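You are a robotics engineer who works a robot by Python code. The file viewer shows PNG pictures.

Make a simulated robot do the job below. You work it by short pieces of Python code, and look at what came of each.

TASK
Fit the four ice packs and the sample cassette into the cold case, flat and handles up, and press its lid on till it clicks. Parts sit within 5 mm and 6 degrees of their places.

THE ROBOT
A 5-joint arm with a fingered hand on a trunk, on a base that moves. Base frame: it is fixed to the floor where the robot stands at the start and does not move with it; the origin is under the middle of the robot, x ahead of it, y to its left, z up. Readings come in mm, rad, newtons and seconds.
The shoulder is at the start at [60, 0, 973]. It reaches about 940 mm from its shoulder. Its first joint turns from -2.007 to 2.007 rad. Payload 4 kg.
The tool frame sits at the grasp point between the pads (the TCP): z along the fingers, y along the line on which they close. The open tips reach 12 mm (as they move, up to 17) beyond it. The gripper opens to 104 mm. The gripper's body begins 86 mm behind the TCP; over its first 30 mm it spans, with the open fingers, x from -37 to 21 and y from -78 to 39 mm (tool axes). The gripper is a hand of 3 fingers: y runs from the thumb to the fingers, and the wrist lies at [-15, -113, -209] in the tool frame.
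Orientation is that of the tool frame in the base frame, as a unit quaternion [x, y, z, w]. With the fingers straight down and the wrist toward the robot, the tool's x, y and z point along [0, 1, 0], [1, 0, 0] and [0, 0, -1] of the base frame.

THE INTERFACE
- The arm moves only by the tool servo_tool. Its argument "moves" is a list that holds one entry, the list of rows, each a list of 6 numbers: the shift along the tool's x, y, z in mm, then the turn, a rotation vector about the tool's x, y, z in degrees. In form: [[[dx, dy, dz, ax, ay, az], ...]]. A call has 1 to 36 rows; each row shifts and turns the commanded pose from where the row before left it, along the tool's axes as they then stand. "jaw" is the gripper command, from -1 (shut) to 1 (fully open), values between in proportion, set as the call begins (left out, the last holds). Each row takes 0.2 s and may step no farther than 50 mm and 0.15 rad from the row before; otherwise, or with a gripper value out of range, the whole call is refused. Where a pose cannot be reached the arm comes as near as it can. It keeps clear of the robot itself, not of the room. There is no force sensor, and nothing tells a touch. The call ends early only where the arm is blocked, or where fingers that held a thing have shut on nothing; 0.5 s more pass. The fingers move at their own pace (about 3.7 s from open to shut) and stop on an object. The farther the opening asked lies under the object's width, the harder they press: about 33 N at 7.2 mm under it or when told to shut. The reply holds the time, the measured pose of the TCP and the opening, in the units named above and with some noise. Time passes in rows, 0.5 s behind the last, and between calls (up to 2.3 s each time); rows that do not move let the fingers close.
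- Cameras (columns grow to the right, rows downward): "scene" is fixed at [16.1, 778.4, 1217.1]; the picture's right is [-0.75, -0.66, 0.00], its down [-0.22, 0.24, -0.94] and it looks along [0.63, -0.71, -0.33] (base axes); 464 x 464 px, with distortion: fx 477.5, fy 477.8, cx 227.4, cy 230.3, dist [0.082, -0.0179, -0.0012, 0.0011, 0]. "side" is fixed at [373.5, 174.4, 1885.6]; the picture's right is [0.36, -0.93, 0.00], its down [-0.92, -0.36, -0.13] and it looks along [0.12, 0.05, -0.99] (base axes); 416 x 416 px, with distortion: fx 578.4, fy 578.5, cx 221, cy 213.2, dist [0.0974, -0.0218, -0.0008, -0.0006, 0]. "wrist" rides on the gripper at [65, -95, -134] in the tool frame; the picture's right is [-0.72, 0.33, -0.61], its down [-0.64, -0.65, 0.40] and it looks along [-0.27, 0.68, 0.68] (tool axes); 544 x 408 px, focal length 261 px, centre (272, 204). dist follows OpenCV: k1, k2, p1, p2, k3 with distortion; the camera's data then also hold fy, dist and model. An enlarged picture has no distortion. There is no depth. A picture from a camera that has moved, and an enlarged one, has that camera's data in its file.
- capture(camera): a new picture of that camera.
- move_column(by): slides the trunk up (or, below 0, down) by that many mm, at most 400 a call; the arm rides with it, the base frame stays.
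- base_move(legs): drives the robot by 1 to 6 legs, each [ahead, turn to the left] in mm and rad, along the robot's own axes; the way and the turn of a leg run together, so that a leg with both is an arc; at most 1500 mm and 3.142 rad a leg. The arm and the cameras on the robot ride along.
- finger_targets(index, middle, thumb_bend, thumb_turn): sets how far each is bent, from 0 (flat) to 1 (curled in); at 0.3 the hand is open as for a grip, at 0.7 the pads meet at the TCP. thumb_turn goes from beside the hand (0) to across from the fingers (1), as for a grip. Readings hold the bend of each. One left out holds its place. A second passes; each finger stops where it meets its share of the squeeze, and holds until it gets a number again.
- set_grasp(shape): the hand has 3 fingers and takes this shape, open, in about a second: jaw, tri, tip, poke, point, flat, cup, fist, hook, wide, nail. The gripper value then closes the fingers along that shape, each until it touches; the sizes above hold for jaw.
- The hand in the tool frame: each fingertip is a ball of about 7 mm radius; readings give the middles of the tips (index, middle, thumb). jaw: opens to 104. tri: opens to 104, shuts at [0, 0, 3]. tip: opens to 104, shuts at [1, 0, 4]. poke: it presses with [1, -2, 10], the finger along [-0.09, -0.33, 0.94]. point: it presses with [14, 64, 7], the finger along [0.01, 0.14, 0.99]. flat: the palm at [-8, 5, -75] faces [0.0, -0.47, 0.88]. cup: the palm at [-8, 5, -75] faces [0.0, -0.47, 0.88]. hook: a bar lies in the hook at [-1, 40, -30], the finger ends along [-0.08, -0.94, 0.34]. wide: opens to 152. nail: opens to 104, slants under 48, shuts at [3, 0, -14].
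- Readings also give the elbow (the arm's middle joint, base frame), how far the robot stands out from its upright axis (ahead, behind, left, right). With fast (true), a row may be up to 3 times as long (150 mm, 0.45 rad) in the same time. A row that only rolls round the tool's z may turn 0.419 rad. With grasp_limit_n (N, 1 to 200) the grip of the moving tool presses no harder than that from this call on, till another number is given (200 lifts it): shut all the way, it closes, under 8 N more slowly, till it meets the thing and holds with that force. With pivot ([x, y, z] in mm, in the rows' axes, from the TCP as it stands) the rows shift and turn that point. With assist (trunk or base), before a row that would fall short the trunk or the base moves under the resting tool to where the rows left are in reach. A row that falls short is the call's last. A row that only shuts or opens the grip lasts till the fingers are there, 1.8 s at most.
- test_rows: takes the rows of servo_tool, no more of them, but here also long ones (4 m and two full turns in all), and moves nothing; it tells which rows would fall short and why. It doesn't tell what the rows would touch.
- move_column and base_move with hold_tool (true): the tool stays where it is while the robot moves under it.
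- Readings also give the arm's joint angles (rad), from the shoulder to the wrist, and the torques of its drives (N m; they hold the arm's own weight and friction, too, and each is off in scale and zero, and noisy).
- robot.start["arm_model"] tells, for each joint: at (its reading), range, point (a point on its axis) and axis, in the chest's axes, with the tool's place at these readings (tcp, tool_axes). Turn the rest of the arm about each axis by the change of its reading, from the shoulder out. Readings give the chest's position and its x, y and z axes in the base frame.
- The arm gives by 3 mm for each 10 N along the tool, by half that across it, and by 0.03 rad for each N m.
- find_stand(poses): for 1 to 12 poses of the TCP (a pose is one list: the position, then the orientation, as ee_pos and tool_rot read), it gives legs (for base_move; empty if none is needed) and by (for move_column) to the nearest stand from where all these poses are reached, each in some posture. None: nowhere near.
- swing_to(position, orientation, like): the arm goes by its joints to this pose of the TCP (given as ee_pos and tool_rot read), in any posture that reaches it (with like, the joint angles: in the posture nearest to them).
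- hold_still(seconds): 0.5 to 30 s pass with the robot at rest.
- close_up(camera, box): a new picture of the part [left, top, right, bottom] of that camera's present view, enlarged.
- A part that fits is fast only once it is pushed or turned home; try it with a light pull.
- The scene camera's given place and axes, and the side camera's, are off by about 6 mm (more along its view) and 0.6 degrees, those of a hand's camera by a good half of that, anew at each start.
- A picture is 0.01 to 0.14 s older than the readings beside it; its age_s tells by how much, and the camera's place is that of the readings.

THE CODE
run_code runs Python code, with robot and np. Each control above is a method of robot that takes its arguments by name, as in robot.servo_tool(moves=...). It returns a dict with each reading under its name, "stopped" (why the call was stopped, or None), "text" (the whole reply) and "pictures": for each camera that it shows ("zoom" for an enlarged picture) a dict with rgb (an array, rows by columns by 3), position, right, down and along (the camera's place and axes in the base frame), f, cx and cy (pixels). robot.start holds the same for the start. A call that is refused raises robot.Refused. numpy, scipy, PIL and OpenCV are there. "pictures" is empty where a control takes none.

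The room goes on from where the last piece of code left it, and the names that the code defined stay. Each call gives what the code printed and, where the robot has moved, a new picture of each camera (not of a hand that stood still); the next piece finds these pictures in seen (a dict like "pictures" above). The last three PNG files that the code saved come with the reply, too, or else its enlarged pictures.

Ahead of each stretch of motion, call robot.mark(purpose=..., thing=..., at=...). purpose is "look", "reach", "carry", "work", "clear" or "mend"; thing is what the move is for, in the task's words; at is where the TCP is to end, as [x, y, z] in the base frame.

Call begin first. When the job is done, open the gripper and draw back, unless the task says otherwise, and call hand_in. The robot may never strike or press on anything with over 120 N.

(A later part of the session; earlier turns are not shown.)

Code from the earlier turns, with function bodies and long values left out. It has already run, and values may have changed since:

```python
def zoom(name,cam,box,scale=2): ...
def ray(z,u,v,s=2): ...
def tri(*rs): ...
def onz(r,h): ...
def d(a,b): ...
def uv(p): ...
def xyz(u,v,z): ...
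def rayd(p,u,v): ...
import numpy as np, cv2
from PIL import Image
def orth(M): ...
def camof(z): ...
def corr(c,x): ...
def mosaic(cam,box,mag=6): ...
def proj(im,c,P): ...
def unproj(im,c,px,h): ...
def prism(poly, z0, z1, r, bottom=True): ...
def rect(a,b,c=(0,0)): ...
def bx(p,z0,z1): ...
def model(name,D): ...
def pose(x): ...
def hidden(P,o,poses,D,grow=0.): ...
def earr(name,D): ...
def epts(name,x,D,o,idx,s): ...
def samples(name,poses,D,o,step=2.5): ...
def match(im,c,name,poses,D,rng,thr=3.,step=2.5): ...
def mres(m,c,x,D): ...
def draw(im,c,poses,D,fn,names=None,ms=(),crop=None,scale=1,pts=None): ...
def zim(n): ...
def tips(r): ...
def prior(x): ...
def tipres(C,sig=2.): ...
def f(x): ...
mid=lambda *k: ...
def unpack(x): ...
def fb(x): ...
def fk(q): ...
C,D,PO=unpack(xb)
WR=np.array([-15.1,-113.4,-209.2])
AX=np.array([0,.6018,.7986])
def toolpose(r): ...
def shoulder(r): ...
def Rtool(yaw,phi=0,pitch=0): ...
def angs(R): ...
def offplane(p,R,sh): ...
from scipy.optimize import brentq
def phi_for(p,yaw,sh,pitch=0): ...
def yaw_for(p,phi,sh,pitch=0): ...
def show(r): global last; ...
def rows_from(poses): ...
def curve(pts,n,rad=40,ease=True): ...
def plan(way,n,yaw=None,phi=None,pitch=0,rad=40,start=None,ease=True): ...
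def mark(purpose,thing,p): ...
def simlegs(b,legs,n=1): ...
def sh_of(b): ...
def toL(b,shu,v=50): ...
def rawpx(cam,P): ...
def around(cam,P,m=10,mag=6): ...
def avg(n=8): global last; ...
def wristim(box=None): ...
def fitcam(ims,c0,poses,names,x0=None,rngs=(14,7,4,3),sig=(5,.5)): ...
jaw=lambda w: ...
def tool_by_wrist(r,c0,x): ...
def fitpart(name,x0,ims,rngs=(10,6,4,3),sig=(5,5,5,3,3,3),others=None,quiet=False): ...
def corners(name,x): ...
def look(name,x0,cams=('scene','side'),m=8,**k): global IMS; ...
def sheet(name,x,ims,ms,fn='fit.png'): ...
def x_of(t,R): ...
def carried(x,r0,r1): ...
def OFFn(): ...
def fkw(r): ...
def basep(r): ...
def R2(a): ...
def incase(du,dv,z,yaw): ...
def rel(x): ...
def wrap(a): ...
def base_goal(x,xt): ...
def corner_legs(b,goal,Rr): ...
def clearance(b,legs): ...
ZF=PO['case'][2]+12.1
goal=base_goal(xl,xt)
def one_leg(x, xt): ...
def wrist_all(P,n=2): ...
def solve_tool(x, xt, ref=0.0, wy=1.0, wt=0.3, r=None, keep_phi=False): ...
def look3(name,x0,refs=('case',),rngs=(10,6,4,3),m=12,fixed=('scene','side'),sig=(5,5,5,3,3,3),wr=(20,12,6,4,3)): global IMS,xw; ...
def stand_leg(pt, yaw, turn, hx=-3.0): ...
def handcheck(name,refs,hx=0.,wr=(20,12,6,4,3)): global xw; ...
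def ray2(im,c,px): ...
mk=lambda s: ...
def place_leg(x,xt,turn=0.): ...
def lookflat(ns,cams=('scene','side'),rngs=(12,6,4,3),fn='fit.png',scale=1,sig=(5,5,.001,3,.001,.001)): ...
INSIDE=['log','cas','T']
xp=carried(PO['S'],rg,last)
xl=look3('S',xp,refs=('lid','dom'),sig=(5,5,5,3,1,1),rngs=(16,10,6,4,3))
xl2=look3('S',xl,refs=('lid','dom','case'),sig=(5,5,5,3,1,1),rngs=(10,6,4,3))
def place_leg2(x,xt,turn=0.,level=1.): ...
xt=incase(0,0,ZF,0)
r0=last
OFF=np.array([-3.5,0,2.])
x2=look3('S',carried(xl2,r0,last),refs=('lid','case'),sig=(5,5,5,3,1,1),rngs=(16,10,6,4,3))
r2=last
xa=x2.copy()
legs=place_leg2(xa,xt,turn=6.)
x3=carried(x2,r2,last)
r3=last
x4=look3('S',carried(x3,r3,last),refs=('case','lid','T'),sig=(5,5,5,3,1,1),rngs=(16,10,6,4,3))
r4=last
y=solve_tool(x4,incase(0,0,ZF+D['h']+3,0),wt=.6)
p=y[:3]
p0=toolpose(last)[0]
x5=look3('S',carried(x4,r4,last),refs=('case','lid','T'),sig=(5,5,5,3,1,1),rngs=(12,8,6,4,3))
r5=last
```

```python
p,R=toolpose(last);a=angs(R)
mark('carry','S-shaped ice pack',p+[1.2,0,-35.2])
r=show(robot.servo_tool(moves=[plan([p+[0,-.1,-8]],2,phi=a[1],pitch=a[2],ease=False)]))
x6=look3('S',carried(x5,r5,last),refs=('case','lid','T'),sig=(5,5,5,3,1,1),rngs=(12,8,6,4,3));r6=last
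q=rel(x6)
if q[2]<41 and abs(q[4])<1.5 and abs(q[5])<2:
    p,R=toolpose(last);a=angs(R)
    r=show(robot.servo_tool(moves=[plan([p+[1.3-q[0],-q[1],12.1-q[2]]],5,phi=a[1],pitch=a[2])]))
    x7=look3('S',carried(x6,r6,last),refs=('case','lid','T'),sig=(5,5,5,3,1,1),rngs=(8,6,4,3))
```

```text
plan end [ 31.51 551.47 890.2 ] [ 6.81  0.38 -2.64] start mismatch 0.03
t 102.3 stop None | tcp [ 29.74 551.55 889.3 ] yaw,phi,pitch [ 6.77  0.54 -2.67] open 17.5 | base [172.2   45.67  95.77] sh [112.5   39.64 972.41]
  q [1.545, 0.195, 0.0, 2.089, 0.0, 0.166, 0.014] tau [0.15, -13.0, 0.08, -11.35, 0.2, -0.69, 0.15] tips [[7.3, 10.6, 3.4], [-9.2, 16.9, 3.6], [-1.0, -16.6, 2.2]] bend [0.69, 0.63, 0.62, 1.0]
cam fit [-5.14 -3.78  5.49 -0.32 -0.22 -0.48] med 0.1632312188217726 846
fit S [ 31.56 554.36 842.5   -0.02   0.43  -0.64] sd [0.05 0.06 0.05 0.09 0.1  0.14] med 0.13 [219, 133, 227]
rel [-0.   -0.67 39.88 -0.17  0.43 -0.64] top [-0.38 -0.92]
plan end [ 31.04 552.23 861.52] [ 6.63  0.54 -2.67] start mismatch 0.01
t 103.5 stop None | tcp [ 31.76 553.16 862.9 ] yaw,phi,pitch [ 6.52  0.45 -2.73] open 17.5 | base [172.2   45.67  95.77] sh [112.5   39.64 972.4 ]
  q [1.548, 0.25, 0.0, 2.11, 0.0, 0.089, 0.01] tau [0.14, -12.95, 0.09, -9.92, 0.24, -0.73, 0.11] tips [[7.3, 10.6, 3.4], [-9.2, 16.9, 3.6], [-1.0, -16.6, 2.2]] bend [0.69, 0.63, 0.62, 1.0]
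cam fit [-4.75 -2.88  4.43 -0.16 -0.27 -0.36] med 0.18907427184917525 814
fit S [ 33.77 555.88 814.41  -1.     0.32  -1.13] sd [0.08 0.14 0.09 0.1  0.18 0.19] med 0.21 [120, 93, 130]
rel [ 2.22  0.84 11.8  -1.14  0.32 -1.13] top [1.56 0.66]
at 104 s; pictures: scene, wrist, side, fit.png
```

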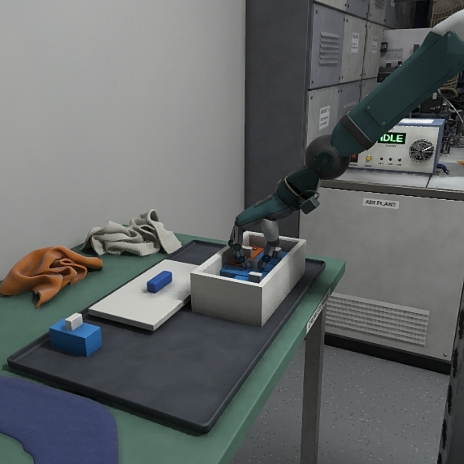

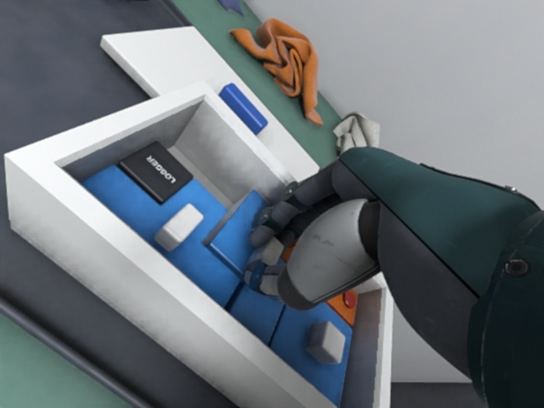

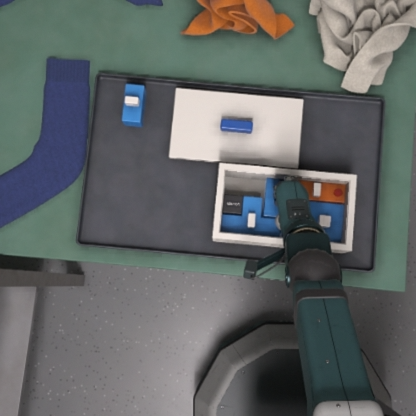

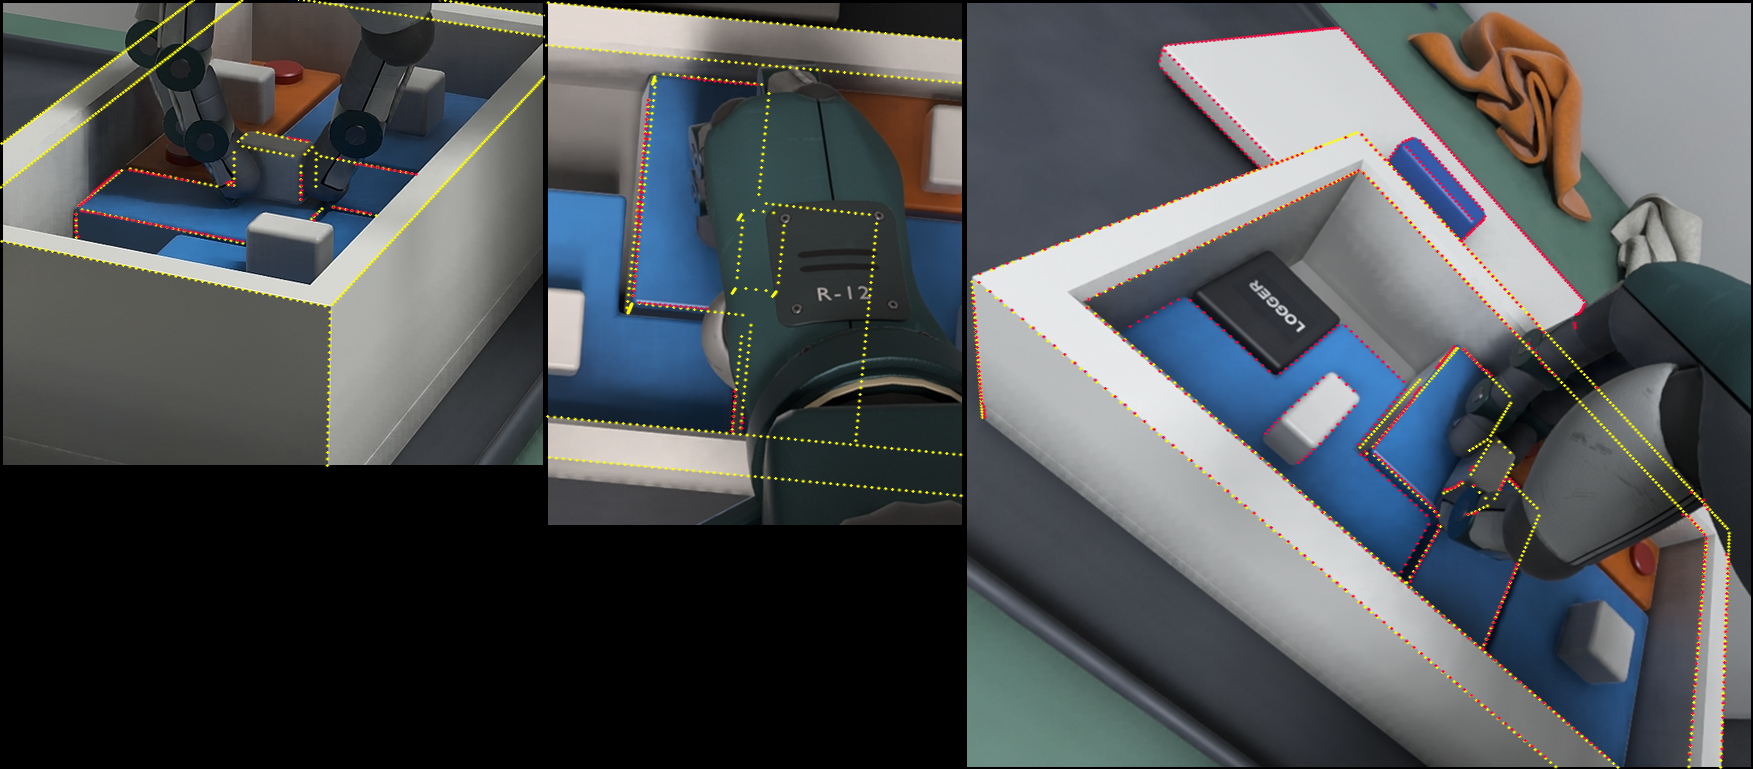

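```python
p,R=toolpose(last)
mark('clear','S-shaped ice pack',p+[-18,160,55])
r=show(robot.servo_tool(moves=[[[0]*6]],jaw=jaw(29)))
p,R=toolpose(last)
r=show(robot.servo_tool(moves=[plan([p+[0,0,48],p+[-18,160,55]],10,phi=0,pitch=-5,rad=18)]))
PO['S']=incase(1.8,.7,ZF,-1);INSIDE.append('S')
OFF=np.array([-4.4,1,1.9])
legs=stand_leg(PO['dom'][:3],.19+.3,-5.8,-2.2);legs[0][0]*=.985;print(legs);clearance(basep(last),legs)
mark('reach','small ice pack',PO['dom'][:3]-OFF+[0,0,50])
r=show(robot.base_move(legs=legs))
g=PO['dom'][:3]+Rtool(0)@[2.2,-1.8,0];g[2]=877
r=show(robot.servo_tool(moves=[plan([g-OFF],5,yaw=.5,pitch=-5)]))
xw=np.array([-6,-2.5,5.5,0,-.2,-.4])
pv,Rv=handcheck('dom',['lid'])
IM=lookflat(['case','T','cas','O','S'],fn='m1.png',rngs=(6,4,3))
```

```text
t 104.8 stop None | tcp [ 31.44 553.15 862.6 ] yaw,phi,pitch [ 6.52  0.45 -2.73] open 29.8 | base [172.17  45.58  95.76] sh [112.48  39.55 972.4 ]
  q [1.546, 0.251, 0.0, 2.108, 0.0, 0.089, 0.01] tau [0.68, -11.88, 0.04, -8.76, 0.23, -0.38, 0.08] tips [[8.4, 16.4, 2.9], [-9.1, 20.8, 4.0], [-1.0, -21.8, 2.1]] bend [0.64, 0.59, 0.56, 1.0]
plan end [ 13.44 713.15 917.6 ] [ 7.09  0.   -5.  ] start mismatch 0.17
t 107.2 stop None | tcp [ 15.62 711.86 916.7 ] yaw,phi,pitch [ 6.78  0.03 -4.8 ] open 27.6 | base [172.2   45.67  95.77] sh [112.5   39.64 972.4 ]
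  q [1.552, 0.569, 0.0, 1.456, 0.0, 0.389, 0.0] tau [0.56, -19.73, -0.06, -10.98, 0.21, -0.66, 0.13] tips [[7.1, 21.2, 3.7], [-9.1, 20.8, 4.0], [-0.7, -23.3, 2.6]] bend [0.59, 0.59, 0.59, 1.0]
[[346.6793909258914, -0.10122909661567112]]
table 383.0 wall 997.0 umin -174.0 vmin 28.0 end [-173.9    28.35   89.97]
t 109.5 stop None | tcp [-267.05  706.18  916.3 ] yaw,phi,pitch [ 0.96  0.02 -4.84] open 27.6 | base [-180.72   26.63   89.95] sh [-240.72   26.68  972.84]
  q [1.553, 0.567, 0.0, 1.459, 0.0, 0.386, 0.0] tau [-0.43, -19.29, -0.09, -11.34, 0.19, -0.63, 0.13] tips [[7.1, 21.2, 3.7], [-9.1, 20.8, 4.0], [-0.7, -23.3, 2.6]] bend [0.59, 0.59, 0.59, 1.0]
plan end [-260.24  725.    875.1 ] [ 0.5  -0.11 -5.  ] start mismatch -0.04
t 110.8 stop None | tcp [-260.24  725.35  876.9 ] yaw,phi,pitch [ 0.45 -0.03 -4.74] open 27.6 | base [-181.13   26.64   90.03] sh [-241.13   26.61  972.8 ]
  q [1.564, 0.67, 0.0, 1.408, 0.0, 0.335, -0.002] tau [0.63, -20.76, 0.02, -11.09, 0.23, -0.67, 0.07] tips [[7.1, 21.2, 3.7], [-9.1, 20.8, 4.0], [-0.7, -23.3, 2.6]] bend [0.59, 0.59, 0.59, 1.0]
cam fit [-5.68 -2.91  5.08 -0.13  0.04 -0.25] med 0.10326711482558759 323
tool by wrist [-265.99  726.34  878.34] [ 0.33 -0.09 -4.67] OFF [-5.75  0.99  1.44] handle foot in tool [-3.49 -2.01 42.26]
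case [ 31.57 555.02 802.62   0.15  -0.     0.  ] moved [ 0.01 -0.01  0.    0.  ]
T [-24.14 526.74 814.72   0.47   0.    -0.  ] rel [-55.78 -28.14  12.1    0.33   0.    -0.  ] [65, 163]
cas [ 87.03 592.76 814.72 179.88  -0.    -0.  ] rel [ 55.56  37.59  12.1  179.73  -0.    -0.  ] [100, 172]
O [104.93 537.51 814.72  -0.17   0.    -0.  ] rel [ 73.31 -17.7   12.1   -0.32   0.    -0.  ] [92, 155]
S [ 32.73 556.05 814.72  -0.24  -0.    -0.  ] rel [ 1.17  1.02 12.1  -0.39 -0.   -0.  ] [150, 237]
at 111 s; pictures: scene, wrist, side, fit.png, m1.png
```

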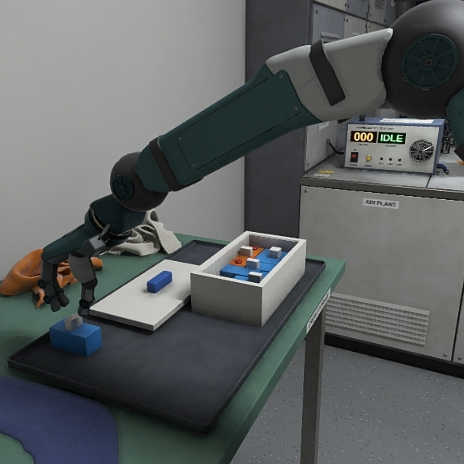

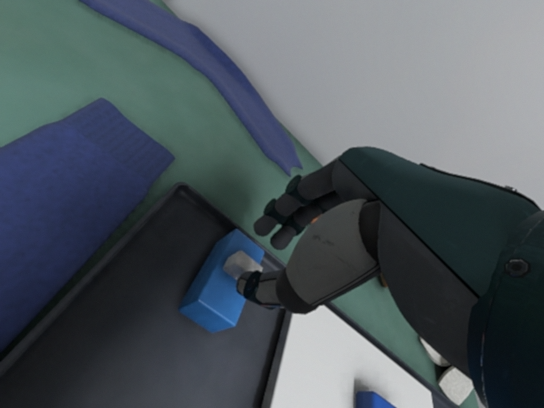

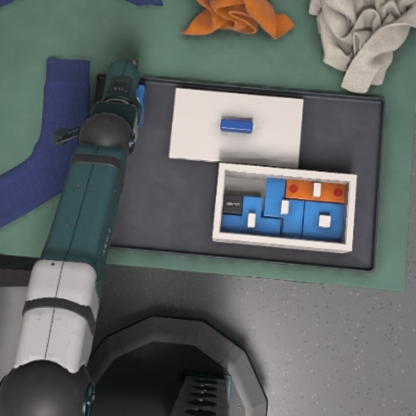

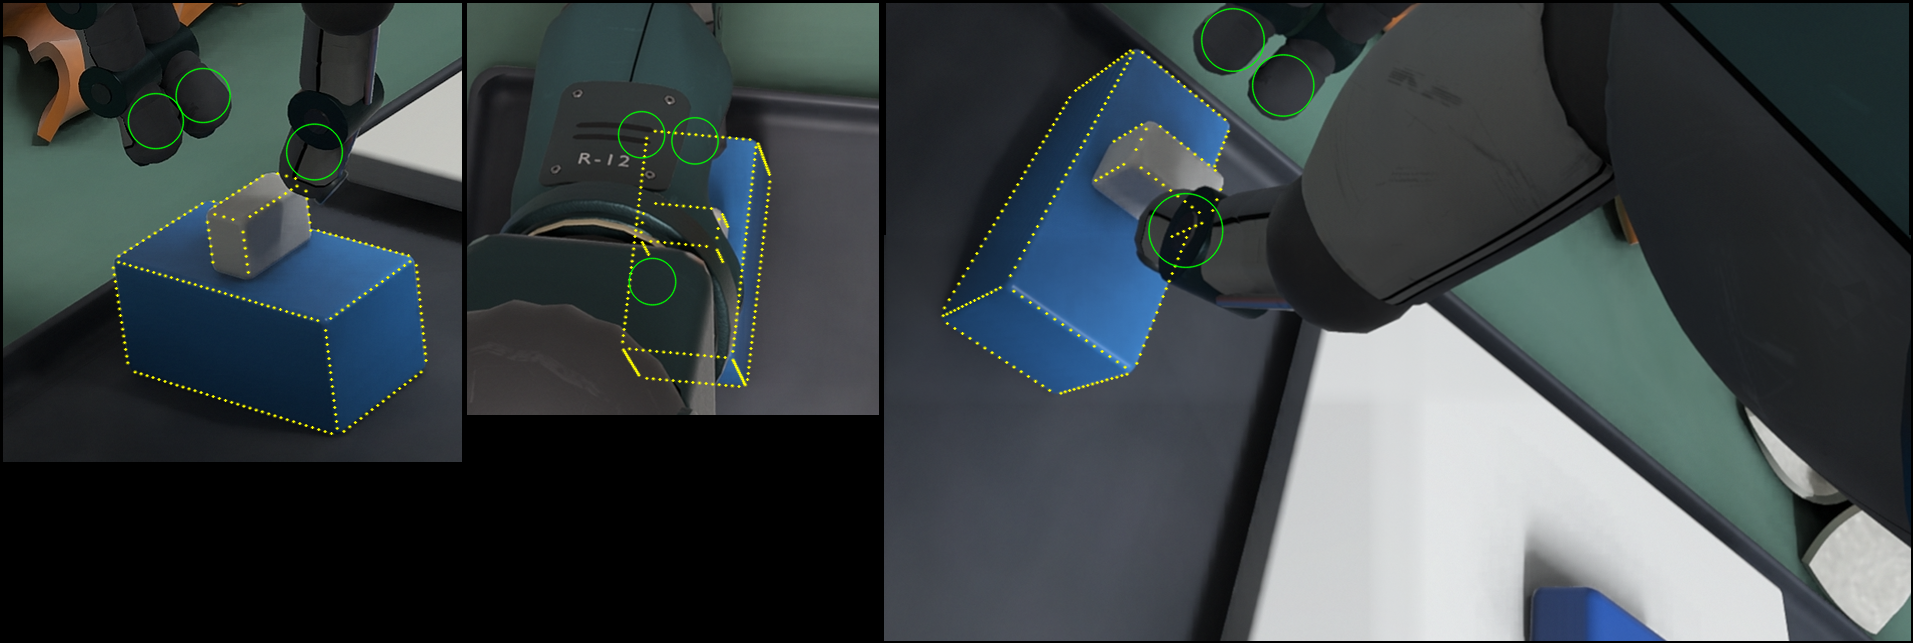

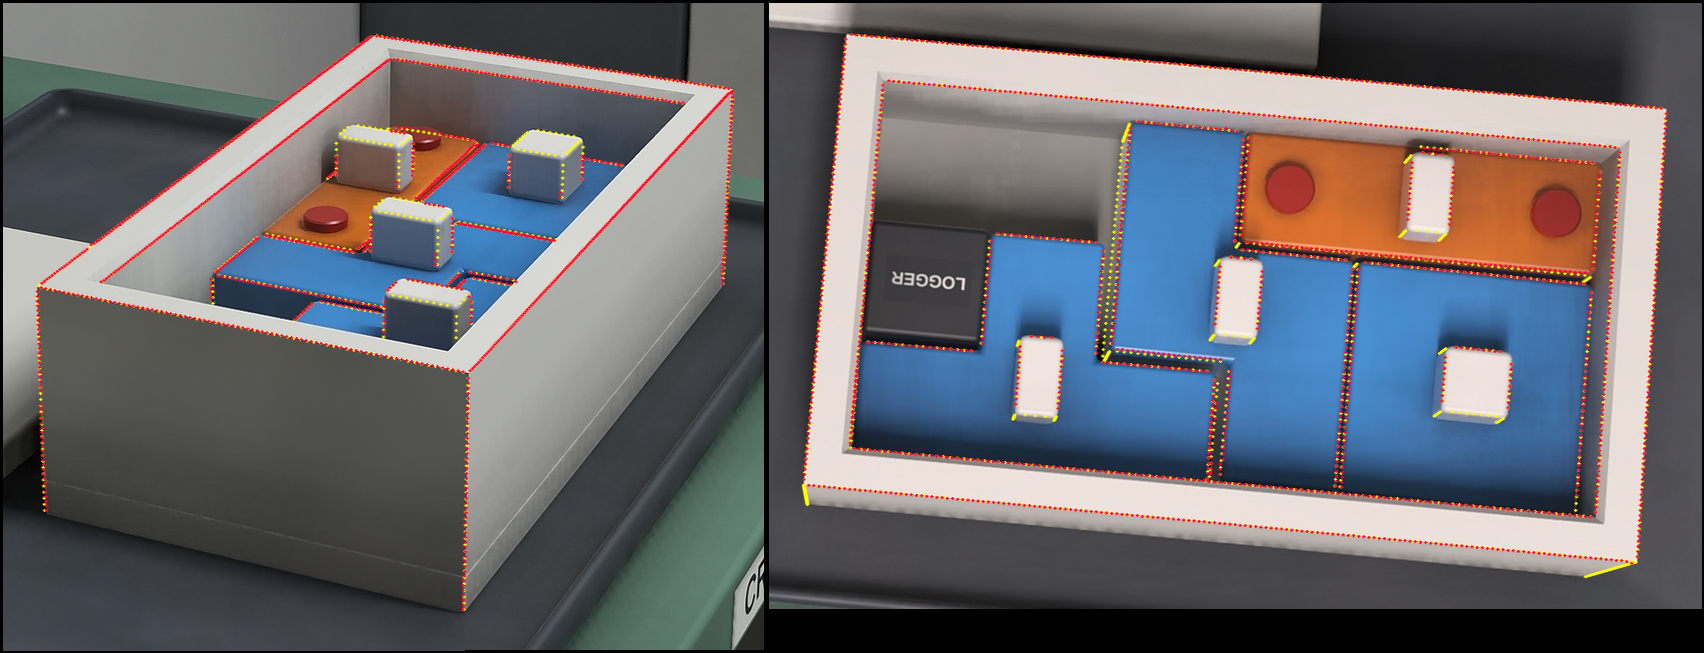

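```python
p,R=toolpose(last);a=angs(R);g=p+Rv@[-1.1,-1.0,24.8]
mark('reach','small ice pack',g)
r=show(robot.servo_tool(moves=[plan([g],4,phi=a[1],pitch=a[2])]))
r=show(robot.servo_tool(moves=[[[0]*6]],jaw=-1,grasp_limit_n=15));rg=last
assert 7<r['opening']<15
p,R=toolpose(last)
xt=incase(-71.6,36.2,ZF,180)
mark('carry','small ice pack',xt[:3]+[0,0,50])
r=show(robot.servo_tool(moves=[plan([p+[0,0,98]],7,phi=angs(R)[1],pitch=angs(R)[2])]))
xp=carried(PO['dom'],rg,last);print(xp)
xl=look3('dom',xp,refs=('lid',),sig=(5,5,5,3,1,1),rngs=(16,10,6,4,3),wr=(10,6,4,3));rl=last
OFF=np.array([-4.8,1,1.9]);goal=base_goal(xl,xt-[4.5,-1.5,0,0,0,0]);print(goal)
legs=corner_legs(basep(last),goal,400);print(legs);tr=clearance(basep(last),legs)
```

```text
plan end [-259.11  726.37  852.1 ] [ 0.27 -0.03 -4.74] start mismatch -0.09
t 112.1 stop None | tcp [-258.68  725.73  853.  ] yaw,phi,pitch [ 0.45 -0.03 -4.74] open 28.1 | base [-181.12   26.33   90.02] sh [-241.11   26.3   972.91]
  q [1.566, 0.705, 0.0, 1.421, 0.0, 0.288, -0.003] tau [0.02, -18.08, 0.08, -9.6, 0.23, -0.36, 0.1] tips [[7.1, 21.2, 3.7], [-9.1, 20.8, 4.0], [-0.7, -23.3, 2.6]] bend [0.59, 0.59, 0.59, 1.0]
t 113.4 stop None | tcp [-260.02  726.84  853.5 ] yaw,phi,pitch [ 0.45 -0.03 -4.74] open 6.3 | base [-181.16   26.55   90.02] sh [-241.16   26.52  972.8 ]
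  q [1.566, 0.705, 0.0, 1.421, 0.0, 0.286, -0.003] tau [0.34, -18.52, 0.0, -9.17, 0.19, -0.36, 0.07] tips [[9.9, 9.3, 4.0], [-9.1, 8.8, 4.1], [0.2, -13.9, 3.3]] bend [0.67, 0.69, 0.65, 1.0]
Traceback (most recent call last):
  File "code60", line 6, in <module>
    assert 7<r['opening']<15
           ^^^^^^^^^^^^^^^^^
AssertionError
at 113 s; pictures: scene, wrist, side
```

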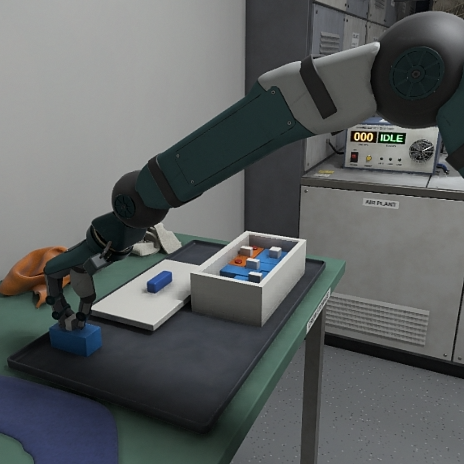

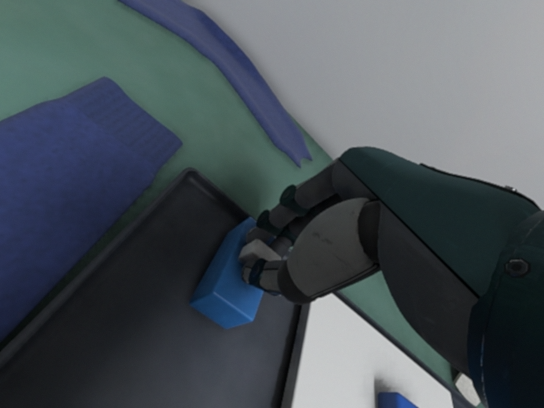

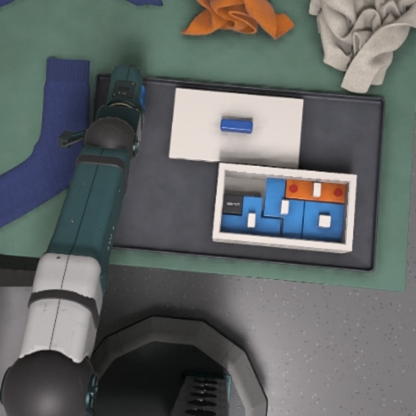

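```python
D0=PO['dom'].copy()
xg=look3('dom',PO['dom'],refs=('lid',),sig=(5,5,5,3,1,1),rngs=(20,14,10,6,4,3),wr=(10,6,4,3));print(D0)
im=IMS[0][0];Image.fromarray(cv2.resize((255*(im['rgb']/255.)**.6).astype(np.uint8),None,fx=2,fy=2,interpolation=cv2.INTER_CUBIC)).save('m1.png')
```

```text
cam fit [-5.83 -3.21  3.53  0.01 -0.1  -0.35] med 0.055953469331215935 180
fit dom [-262.01  727.96  802.54   90.08   -0.28   -0.4 ] sd [0.07 0.07 0.08 0.11 0.14 0.2 ] med 0.23 [215, 74, 200]
rel [-293.13  173.69   -0.08   89.93   -0.28   -0.4 ] top [-293.36  173.86]
[-262.44  727.8   802.62   90.19]
at 113 s; pictures: fit.png, m1.png
```

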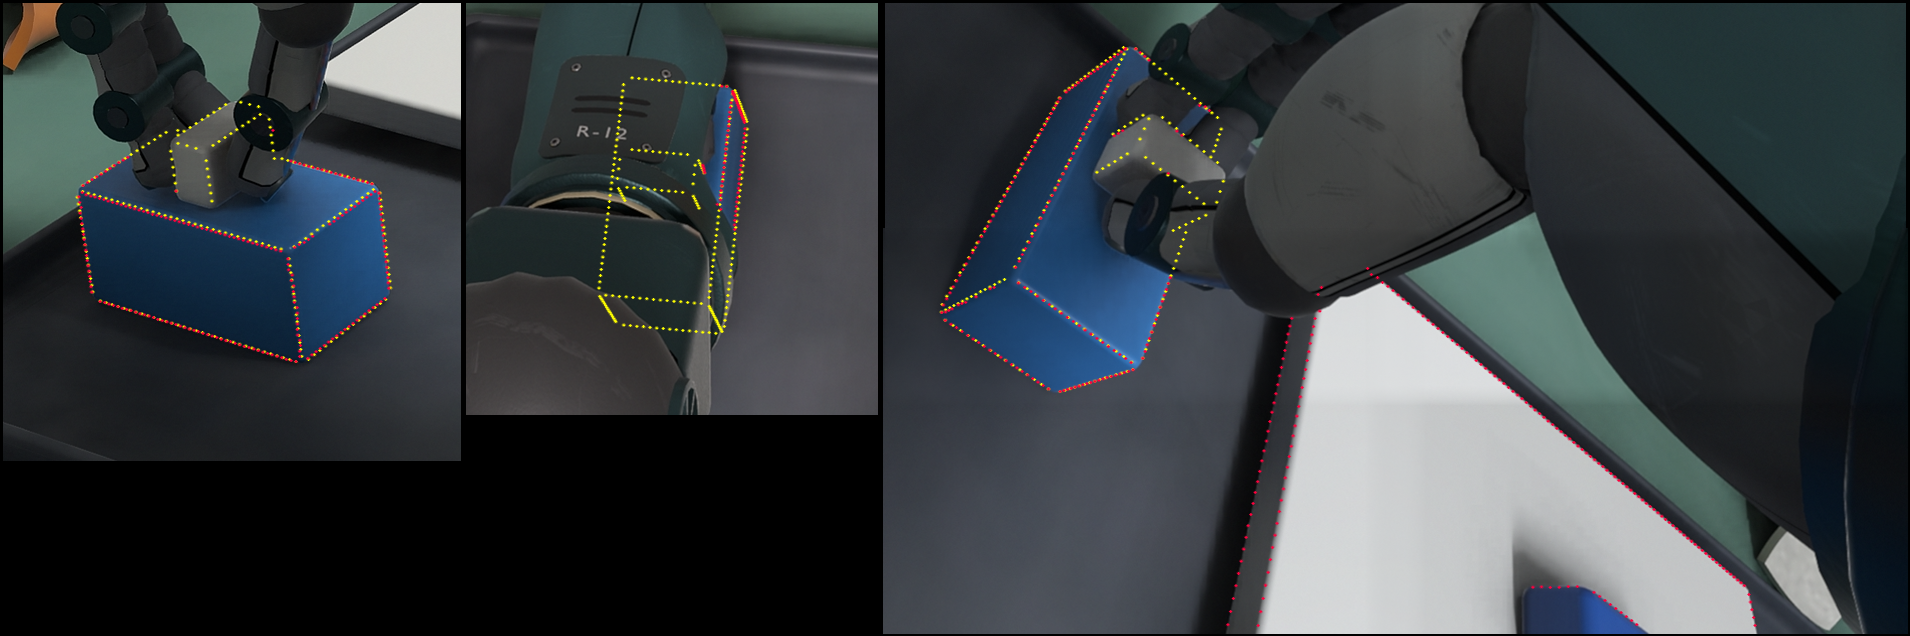

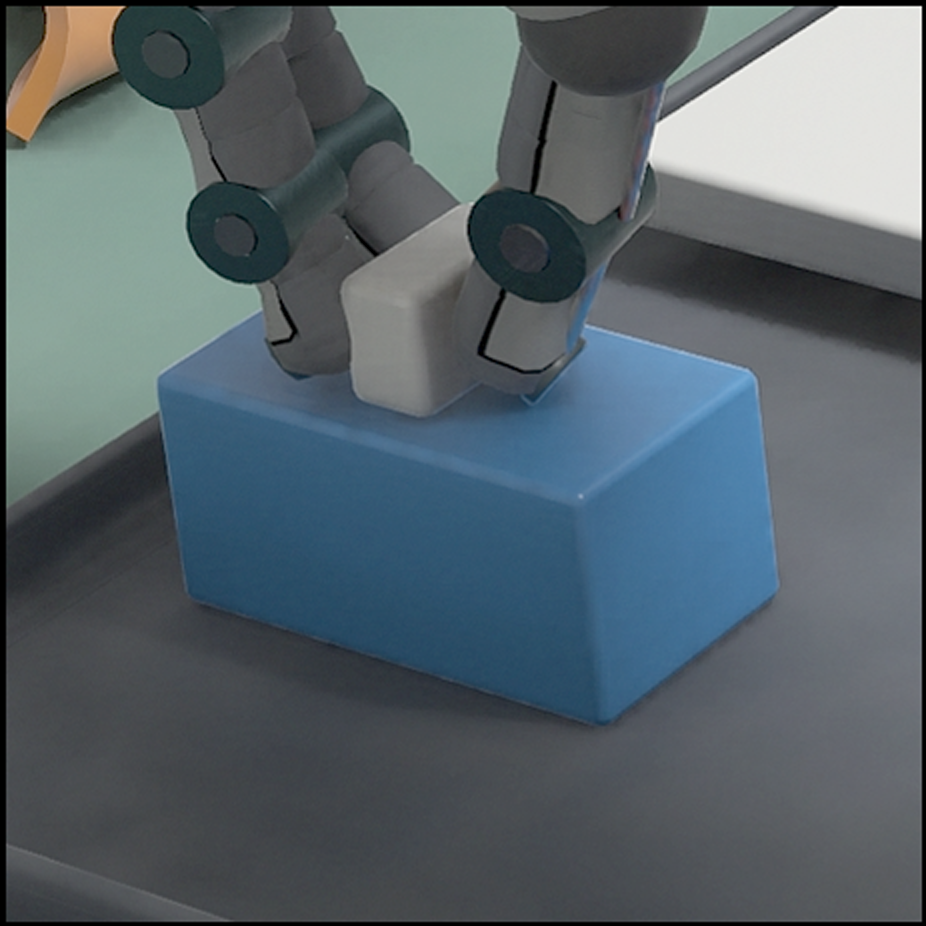

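```python
p,R=toolpose(last)
xt=incase(-71.6,36.2,ZF,180)
mark('carry','small ice pack',xt[:3]+[0,0,50])
r=show(robot.servo_tool(moves=[plan([p+[0,0,98]],7,phi=angs(R)[1],pitch=angs(R)[2])]))
xp=carried(D0,rg,last);print(xp)
xl=look3('dom',xp,refs=('lid',),sig=(5,5,5,3,1,1),rngs=(16,10,6,4,3),wr=(10,6,4,3));rl=last
OFF=np.array([-4.8,1,1.9]);goal=base_goal(xl,xt-[4.5,-1.5,0,0,0,0]);print(goal)
legs=corner_legs(basep(last),goal,400);print(legs);tr=clearance(basep(last),legs)
```

```text
plan end [-260.02  726.84  951.5 ] [ 0.34 -0.03 -4.74] start mismatch -0.11
t 115.2 stop None | tcp [-258.86  726.93  948.5 ] yaw,phi,pitch [ 0.46 -0.12 -4.81] open 5.8 | base [-181.13   26.64   90.02] sh [-241.13   26.62  972.8 ]
  q [1.566, 0.6, 0.0, 1.311, 0.0, 0.501, -0.003] tau [0.72, -20.56, -0.04, -11.73, 0.2, -0.67, 0.09] tips [[9.9, 9.3, 4.0], [-8.5, 8.7, 4.7], [0.2, -13.9, 3.3]] bend [0.67, 0.69, 0.65, 1.0]
[-261.19  727.94  897.62   90.19    0.07   -0.09]
cam fit [-5.86 -3.31  6.61 -0.16  0.09 -0.16] med 0.07238659276368249 183
fit dom [-260.61  726.99  900.     91.12   -0.73   -1.88] sd [0.05 0.05 0.05 0.08 0.1  0.15] med 0.48 [164, 111, 161]
rel [-291.74  172.72   97.38   90.97   -0.73   -1.88] top [-292.84  173.15]
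[660.7  654.32 179.05]
[[-438.1304121516047, 0.0], [-621.5132541402243, 1.5537831353505607], [-234.20351151102028, 0.0]]
table 378.0 wall 389.0 umin -181.0 vmin 27.0 end [660.7  654.32 179.05]
at 115 s; pictures: scene, wrist, side, fit.png
```

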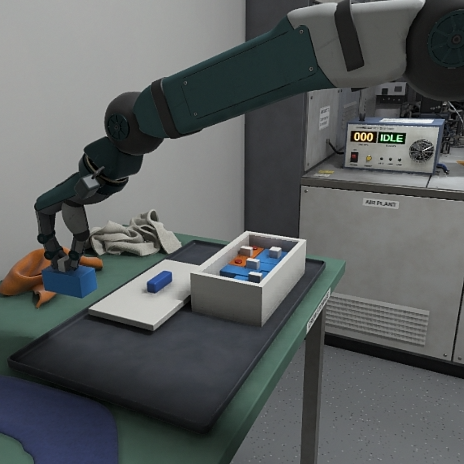

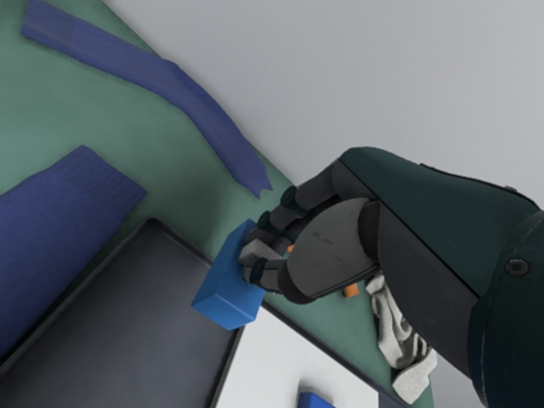

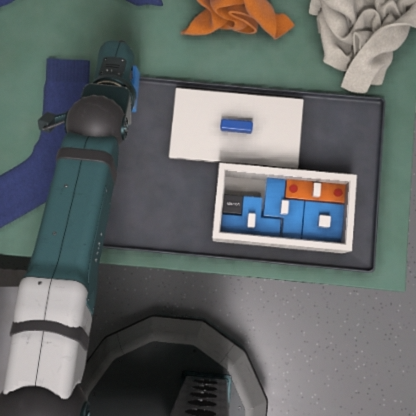

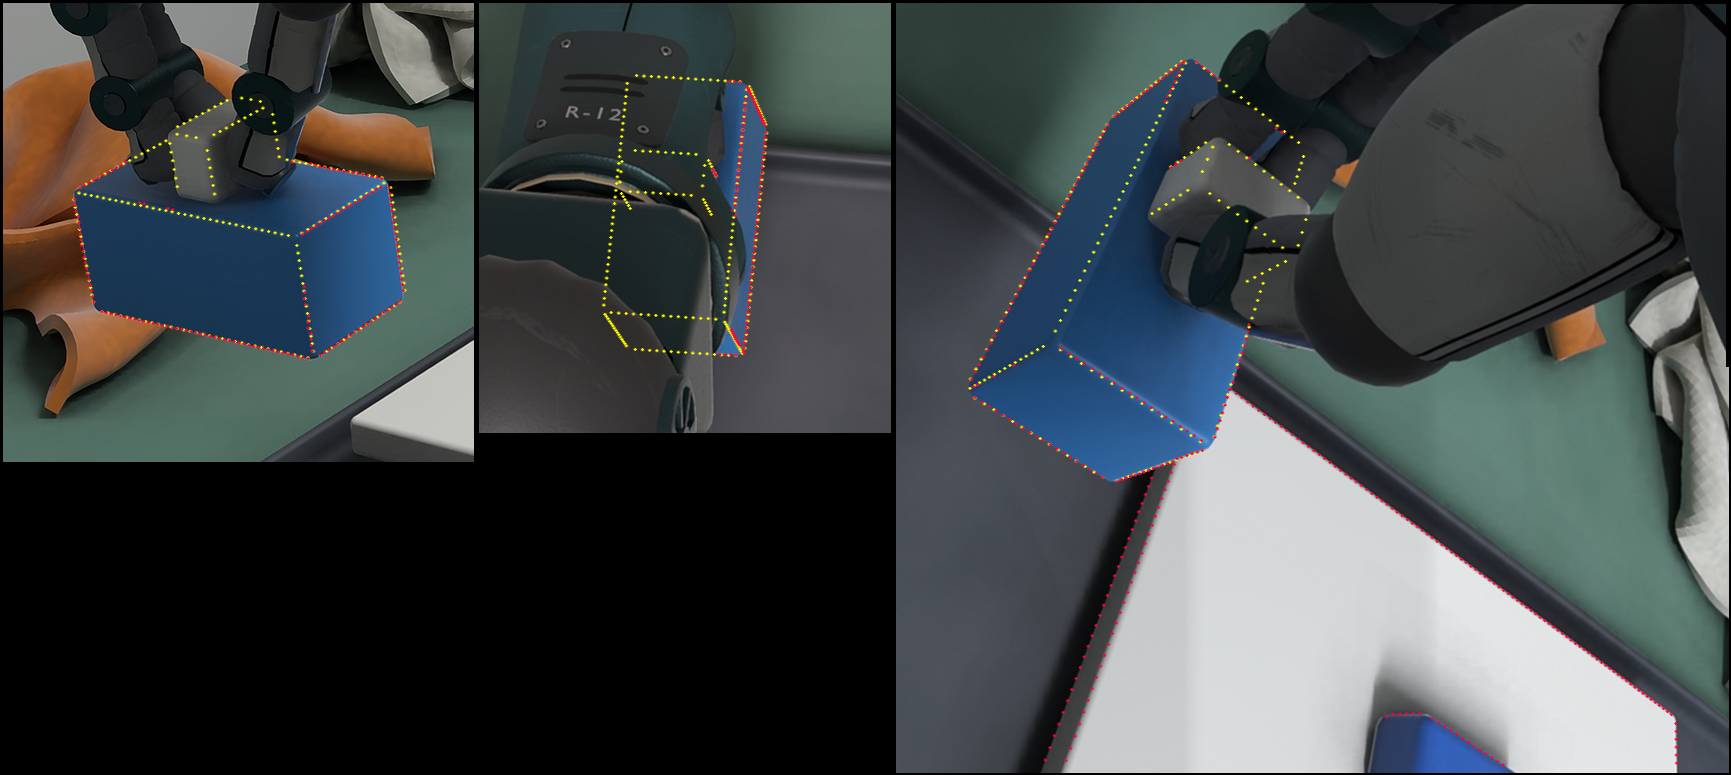

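```python
legs[0][0]+=8;legs[2][0]+=110
mark('carry','small ice pack',xt[:3]+[0,0,50])
r=show(robot.base_move(legs=legs))
OFF=np.array([-1.,-.7,1.9]);xw=np.array([2.5,-3.8,4.6,.3,-.15,-.4])
xp=carried(xl,rl,last);xp[:2]+=[4.5,2.5]
p,R=toolpose(last);p0,R0=toolpose(rl);t,Rp=pose(xl);xp=x_of(p+OFF+R@R0.T@(t-p0-[-4.8,1,1.9]),R@R0.T@Rp);print(xp)
x2=look3('dom',xp,refs=('case',),sig=(5,5,5,3,1,1),rngs=(20,12,6,4,3));r2=last
legs=place_leg2(x2,xt)
```

```text
t 123.0 stop None | tcp [-54.27 470.16 949.  ] yaw,phi,pitch [90.1  -0.09 -4.74] open 5.9 | base [644.39 545.12 179.69] sh [644.07 485.12 971.5 ]
  q [1.564, 0.6, 0.0, 1.312, 0.0, 0.501, -0.003] tau [0.66, -20.63, -0.06, -11.94, 0.25, -0.7, 0.08] tips [[9.9, 9.3, 4.0], [-8.5, 8.7, 4.7], [1.3, -14.4, 3.4]] bend [0.67, 0.69, 0.65, 1.0]
[ -54.25  472.46  900.5  -179.23    1.85   -0.82]
cam fit [ 3.69 -1.13  7.73 -0.2  -0.07 -0.24] med 0.11463473773655179 163
fit dom [ -54.98  471.4   899.66 -180.41    1.46   -0.41] sd [0.07 0.04 0.05 0.07 0.13 0.12] med 0.29 [185, 78, 196]
rel [ -86.76  -83.4    97.04 -180.56    1.46   -0.41] top [-87.   -84.25]
leg -148.2 tool [90.53  1.38 -5.14]
at 123 s; pictures: scene, wrist, side, fit.png
```

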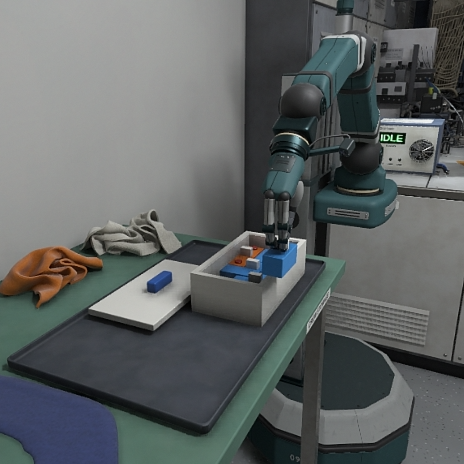

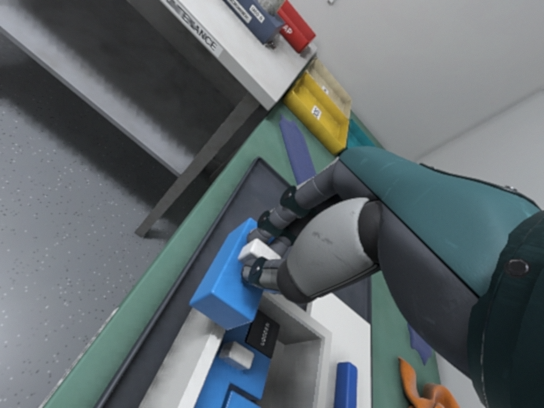

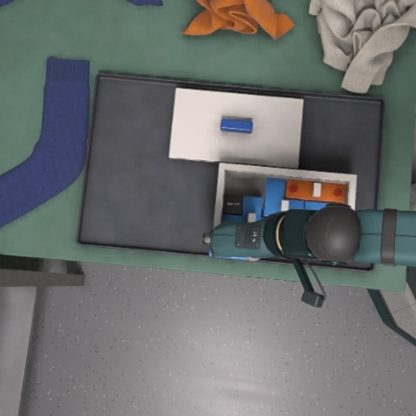

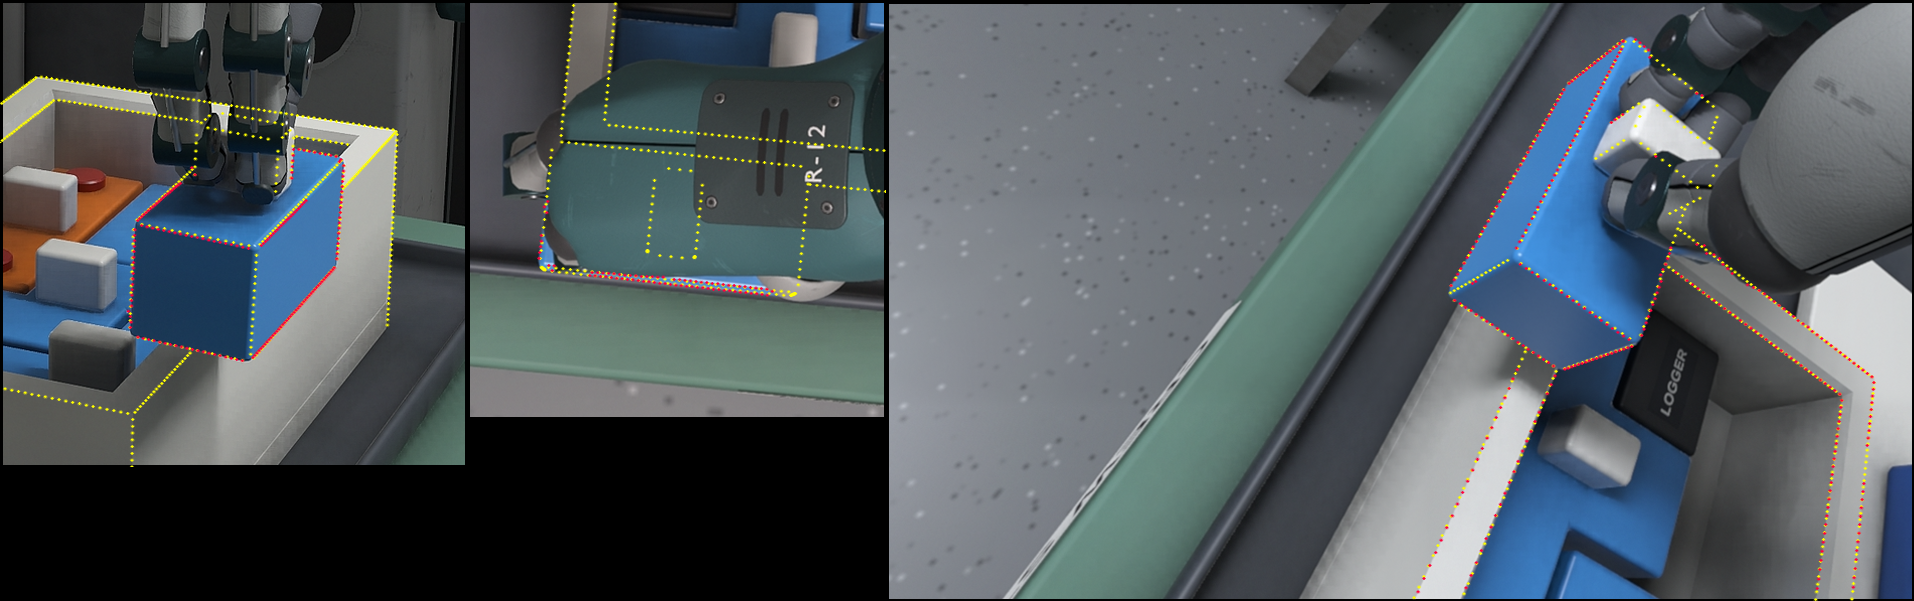

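```python
legs=place_leg2(x2,xt,turn=1.2,level=.5);clearance(basep(last),legs)
mark('carry','small ice pack',xt[:3]+[0,0,50])
r=show(robot.base_move(legs=legs))
x3=carried(x2,r2,last);r3=last
y=solve_tool(x3,incase(-71.6,36.2,PO['case'][2]+D['H']+5,180),wt=.6);p=y[:3]
r=show(robot.servo_tool(moves=[plan([p],4,phi=y[3],pitch=y[4])]))
x4=look3('dom',carried(x3,r3,last),refs=('case','T','S'),sig=(5,5,5,3,1,1),rngs=(16,10,6,4,3));r4=last
```

```text
leg -137.3 tool [90.6   0.64 -4.94]
table 365.0 wall 361.0 umin 644.0 vmin 545.0 end [643.71 682.44 180.89]
t 124.7 stop None | tcp [-54.22 591.17 948.8 ] yaw,phi,pitch [91.37 -0.12 -4.62] open 5.9 | base [643.76 682.34 180.95] sh [644.76 622.35 972.69]
  q [1.564, 0.6, 0.0, 1.312, 0.0, 0.501, -0.003] tau [0.74, -20.9, 0.06, -12.12, 0.25, -0.69, 0.1] tips [[9.9, 9.3, 4.0], [-8.5, 8.7, 4.7], [1.3, -14.4, 3.4]] bend [0.67, 0.69, 0.65, 1.0]
solve: tool [-39.04 590.5  931.31   0.71  -5.15] part rel [-71.6   36.2   79.33 179.81   0.67   0.01]
plan end [-39.04 590.5  931.31] [90.51  0.71 -5.15] start mismatch 0.1
t 126.1 stop None | tcp [-39.82 589.15 929.7 ] yaw,phi,pitch [90.52  0.74 -5.32] open 5.8 | base [643.67 682.37 180.98] sh [644.69 622.38 972.7 ]
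  q [1.564, 0.565, 0.0, 1.426, 0.0, 0.41, 0.017] tau [0.2, -20.09, 0.18, -12.0, 0.25, -0.7, 0.09] tips [[9.9, 9.3, 4.0], [-8.5, 8.7, 4.7], [1.3, -14.4, 3.4]] bend [0.67, 0.69, 0.65, 1.0]
cam fit [ 2.26 -3.07  4.04  0.08 -0.13 -0.43] med 0.29849426868491263 487
fit dom [ -40.01  591.86  881.17 -179.17    1.07    0.27] sd [0.06 0.04 0.05 0.08 0.14 0.11] med 0.22 [220, 113, 190]
rel [ -71.48   37.02   78.55 -179.32    1.07    0.27] top [-71.33  36.4 ]
at 126 s; pictures: scene, wrist, side, fit.png
```

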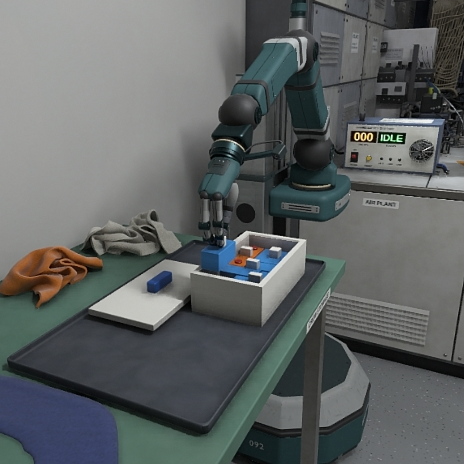

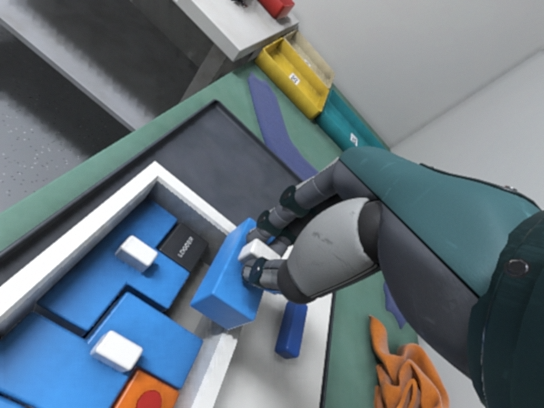

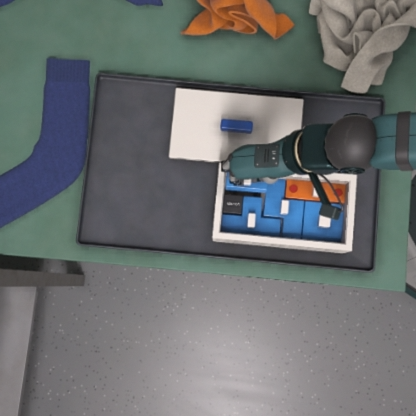

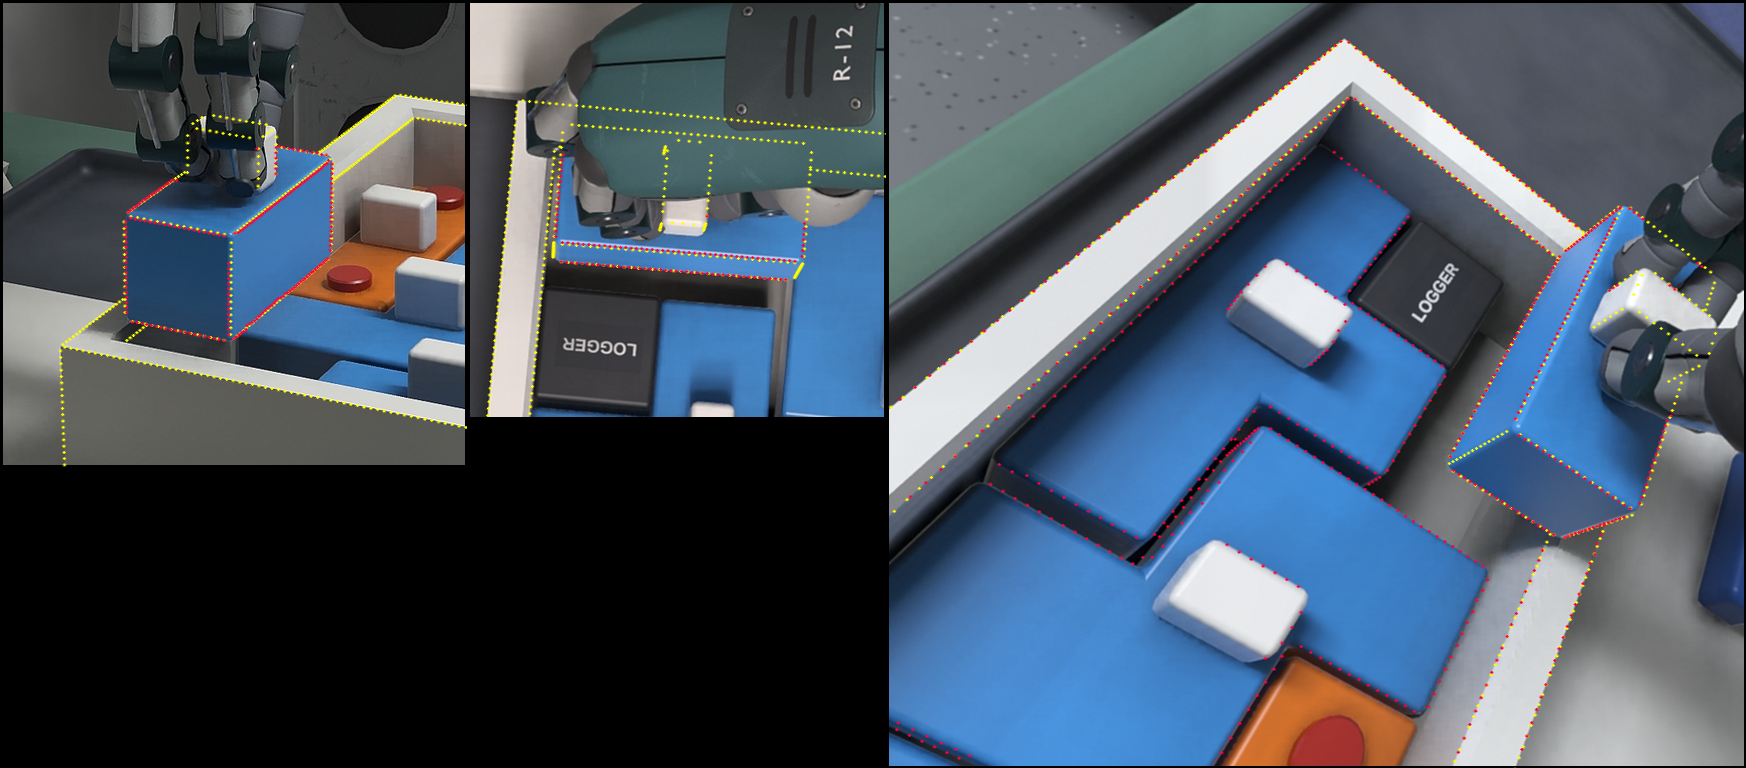

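```python
y=solve_tool(x4,incase(-71.6,36.1,ZF+D['h']+3,180),wt=.6);p=y[:3];p0=toolpose(last)[0]
mark('carry','small ice pack',p-[0,0,36.5])
r=show(robot.servo_tool(moves=[plan([np.r_[p[:2],p0[2]-6],p],5,phi=y[3],pitch=y[4],rad=3)]))
x5=look3('dom',carried(x4,r4,last),refs=('case','T','S'),sig=(5,5,5,3,1,1),rngs=(12,8,6,4,3));r5=last
im=IMS[0][0];im=around('scene',np.array([x5[:3]+[0,0,h] for h in(30,95)]),20);Image.fromarray(cv2.resize((255*(im['rgb']/255.)**.6).astype(np.uint8),None,fx=2,fy=2,interpolation=cv2.INTER_CUBIC)).save('m1.png');imc=im
ims=around('side',np.array([x5[:3]+[-25,0,h] for h in(30,95)]),20);Image.fromarray(cv2.resize((255*(ims['rgb']/255.)**.6).astype(np.uint8),None,fx=2,fy=2,interpolation=cv2.INTER_CUBIC)).save('m2.png')
```

```text
solve: tool [-40.2  588.85 899.73   1.43  -5.07] part rel [ -71.6    36.1    48.55 -180.11    0.38    0.01]
plan end [-40.2  588.85 899.73] [89.73  1.43 -5.07] start mismatch 0.06
t 127.3 stop None | tcp [-40.52 590.7  901.7 ] yaw,phi,pitch [89.57  1.54 -4.84] open 5.8 | base [643.76 682.34 180.98] sh [644.79 622.35 972.7 ]
  q [1.566, 0.6, 0.0, 1.456, 0.0, 0.356, 0.04] tau [0.63, -20.32, 0.03, -11.79, 0.23, -0.76, 0.08] tips [[9.9, 9.3, 4.0], [-8.5, 8.7, 4.7], [1.3, -14.4, 3.4]] bend [0.67, 0.69, 0.65, 1.0]
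cam fit [ 2.77 -2.86  4.8   0.03 -0.21 -0.43] med 0.30457186429731653 515
fit dom [-39.51 591.45 851.36 179.74   0.38  -0.42] sd [0.07 0.04 0.07 0.09 0.14 0.14] med 0.22 [147, 113, 205]
rel [-70.98  36.61  48.75 179.59   0.38  -0.42] top [-71.23  36.38]
at 127 s; pictures: scene, wrist, side, fit.png, m1.png, m2.png
```

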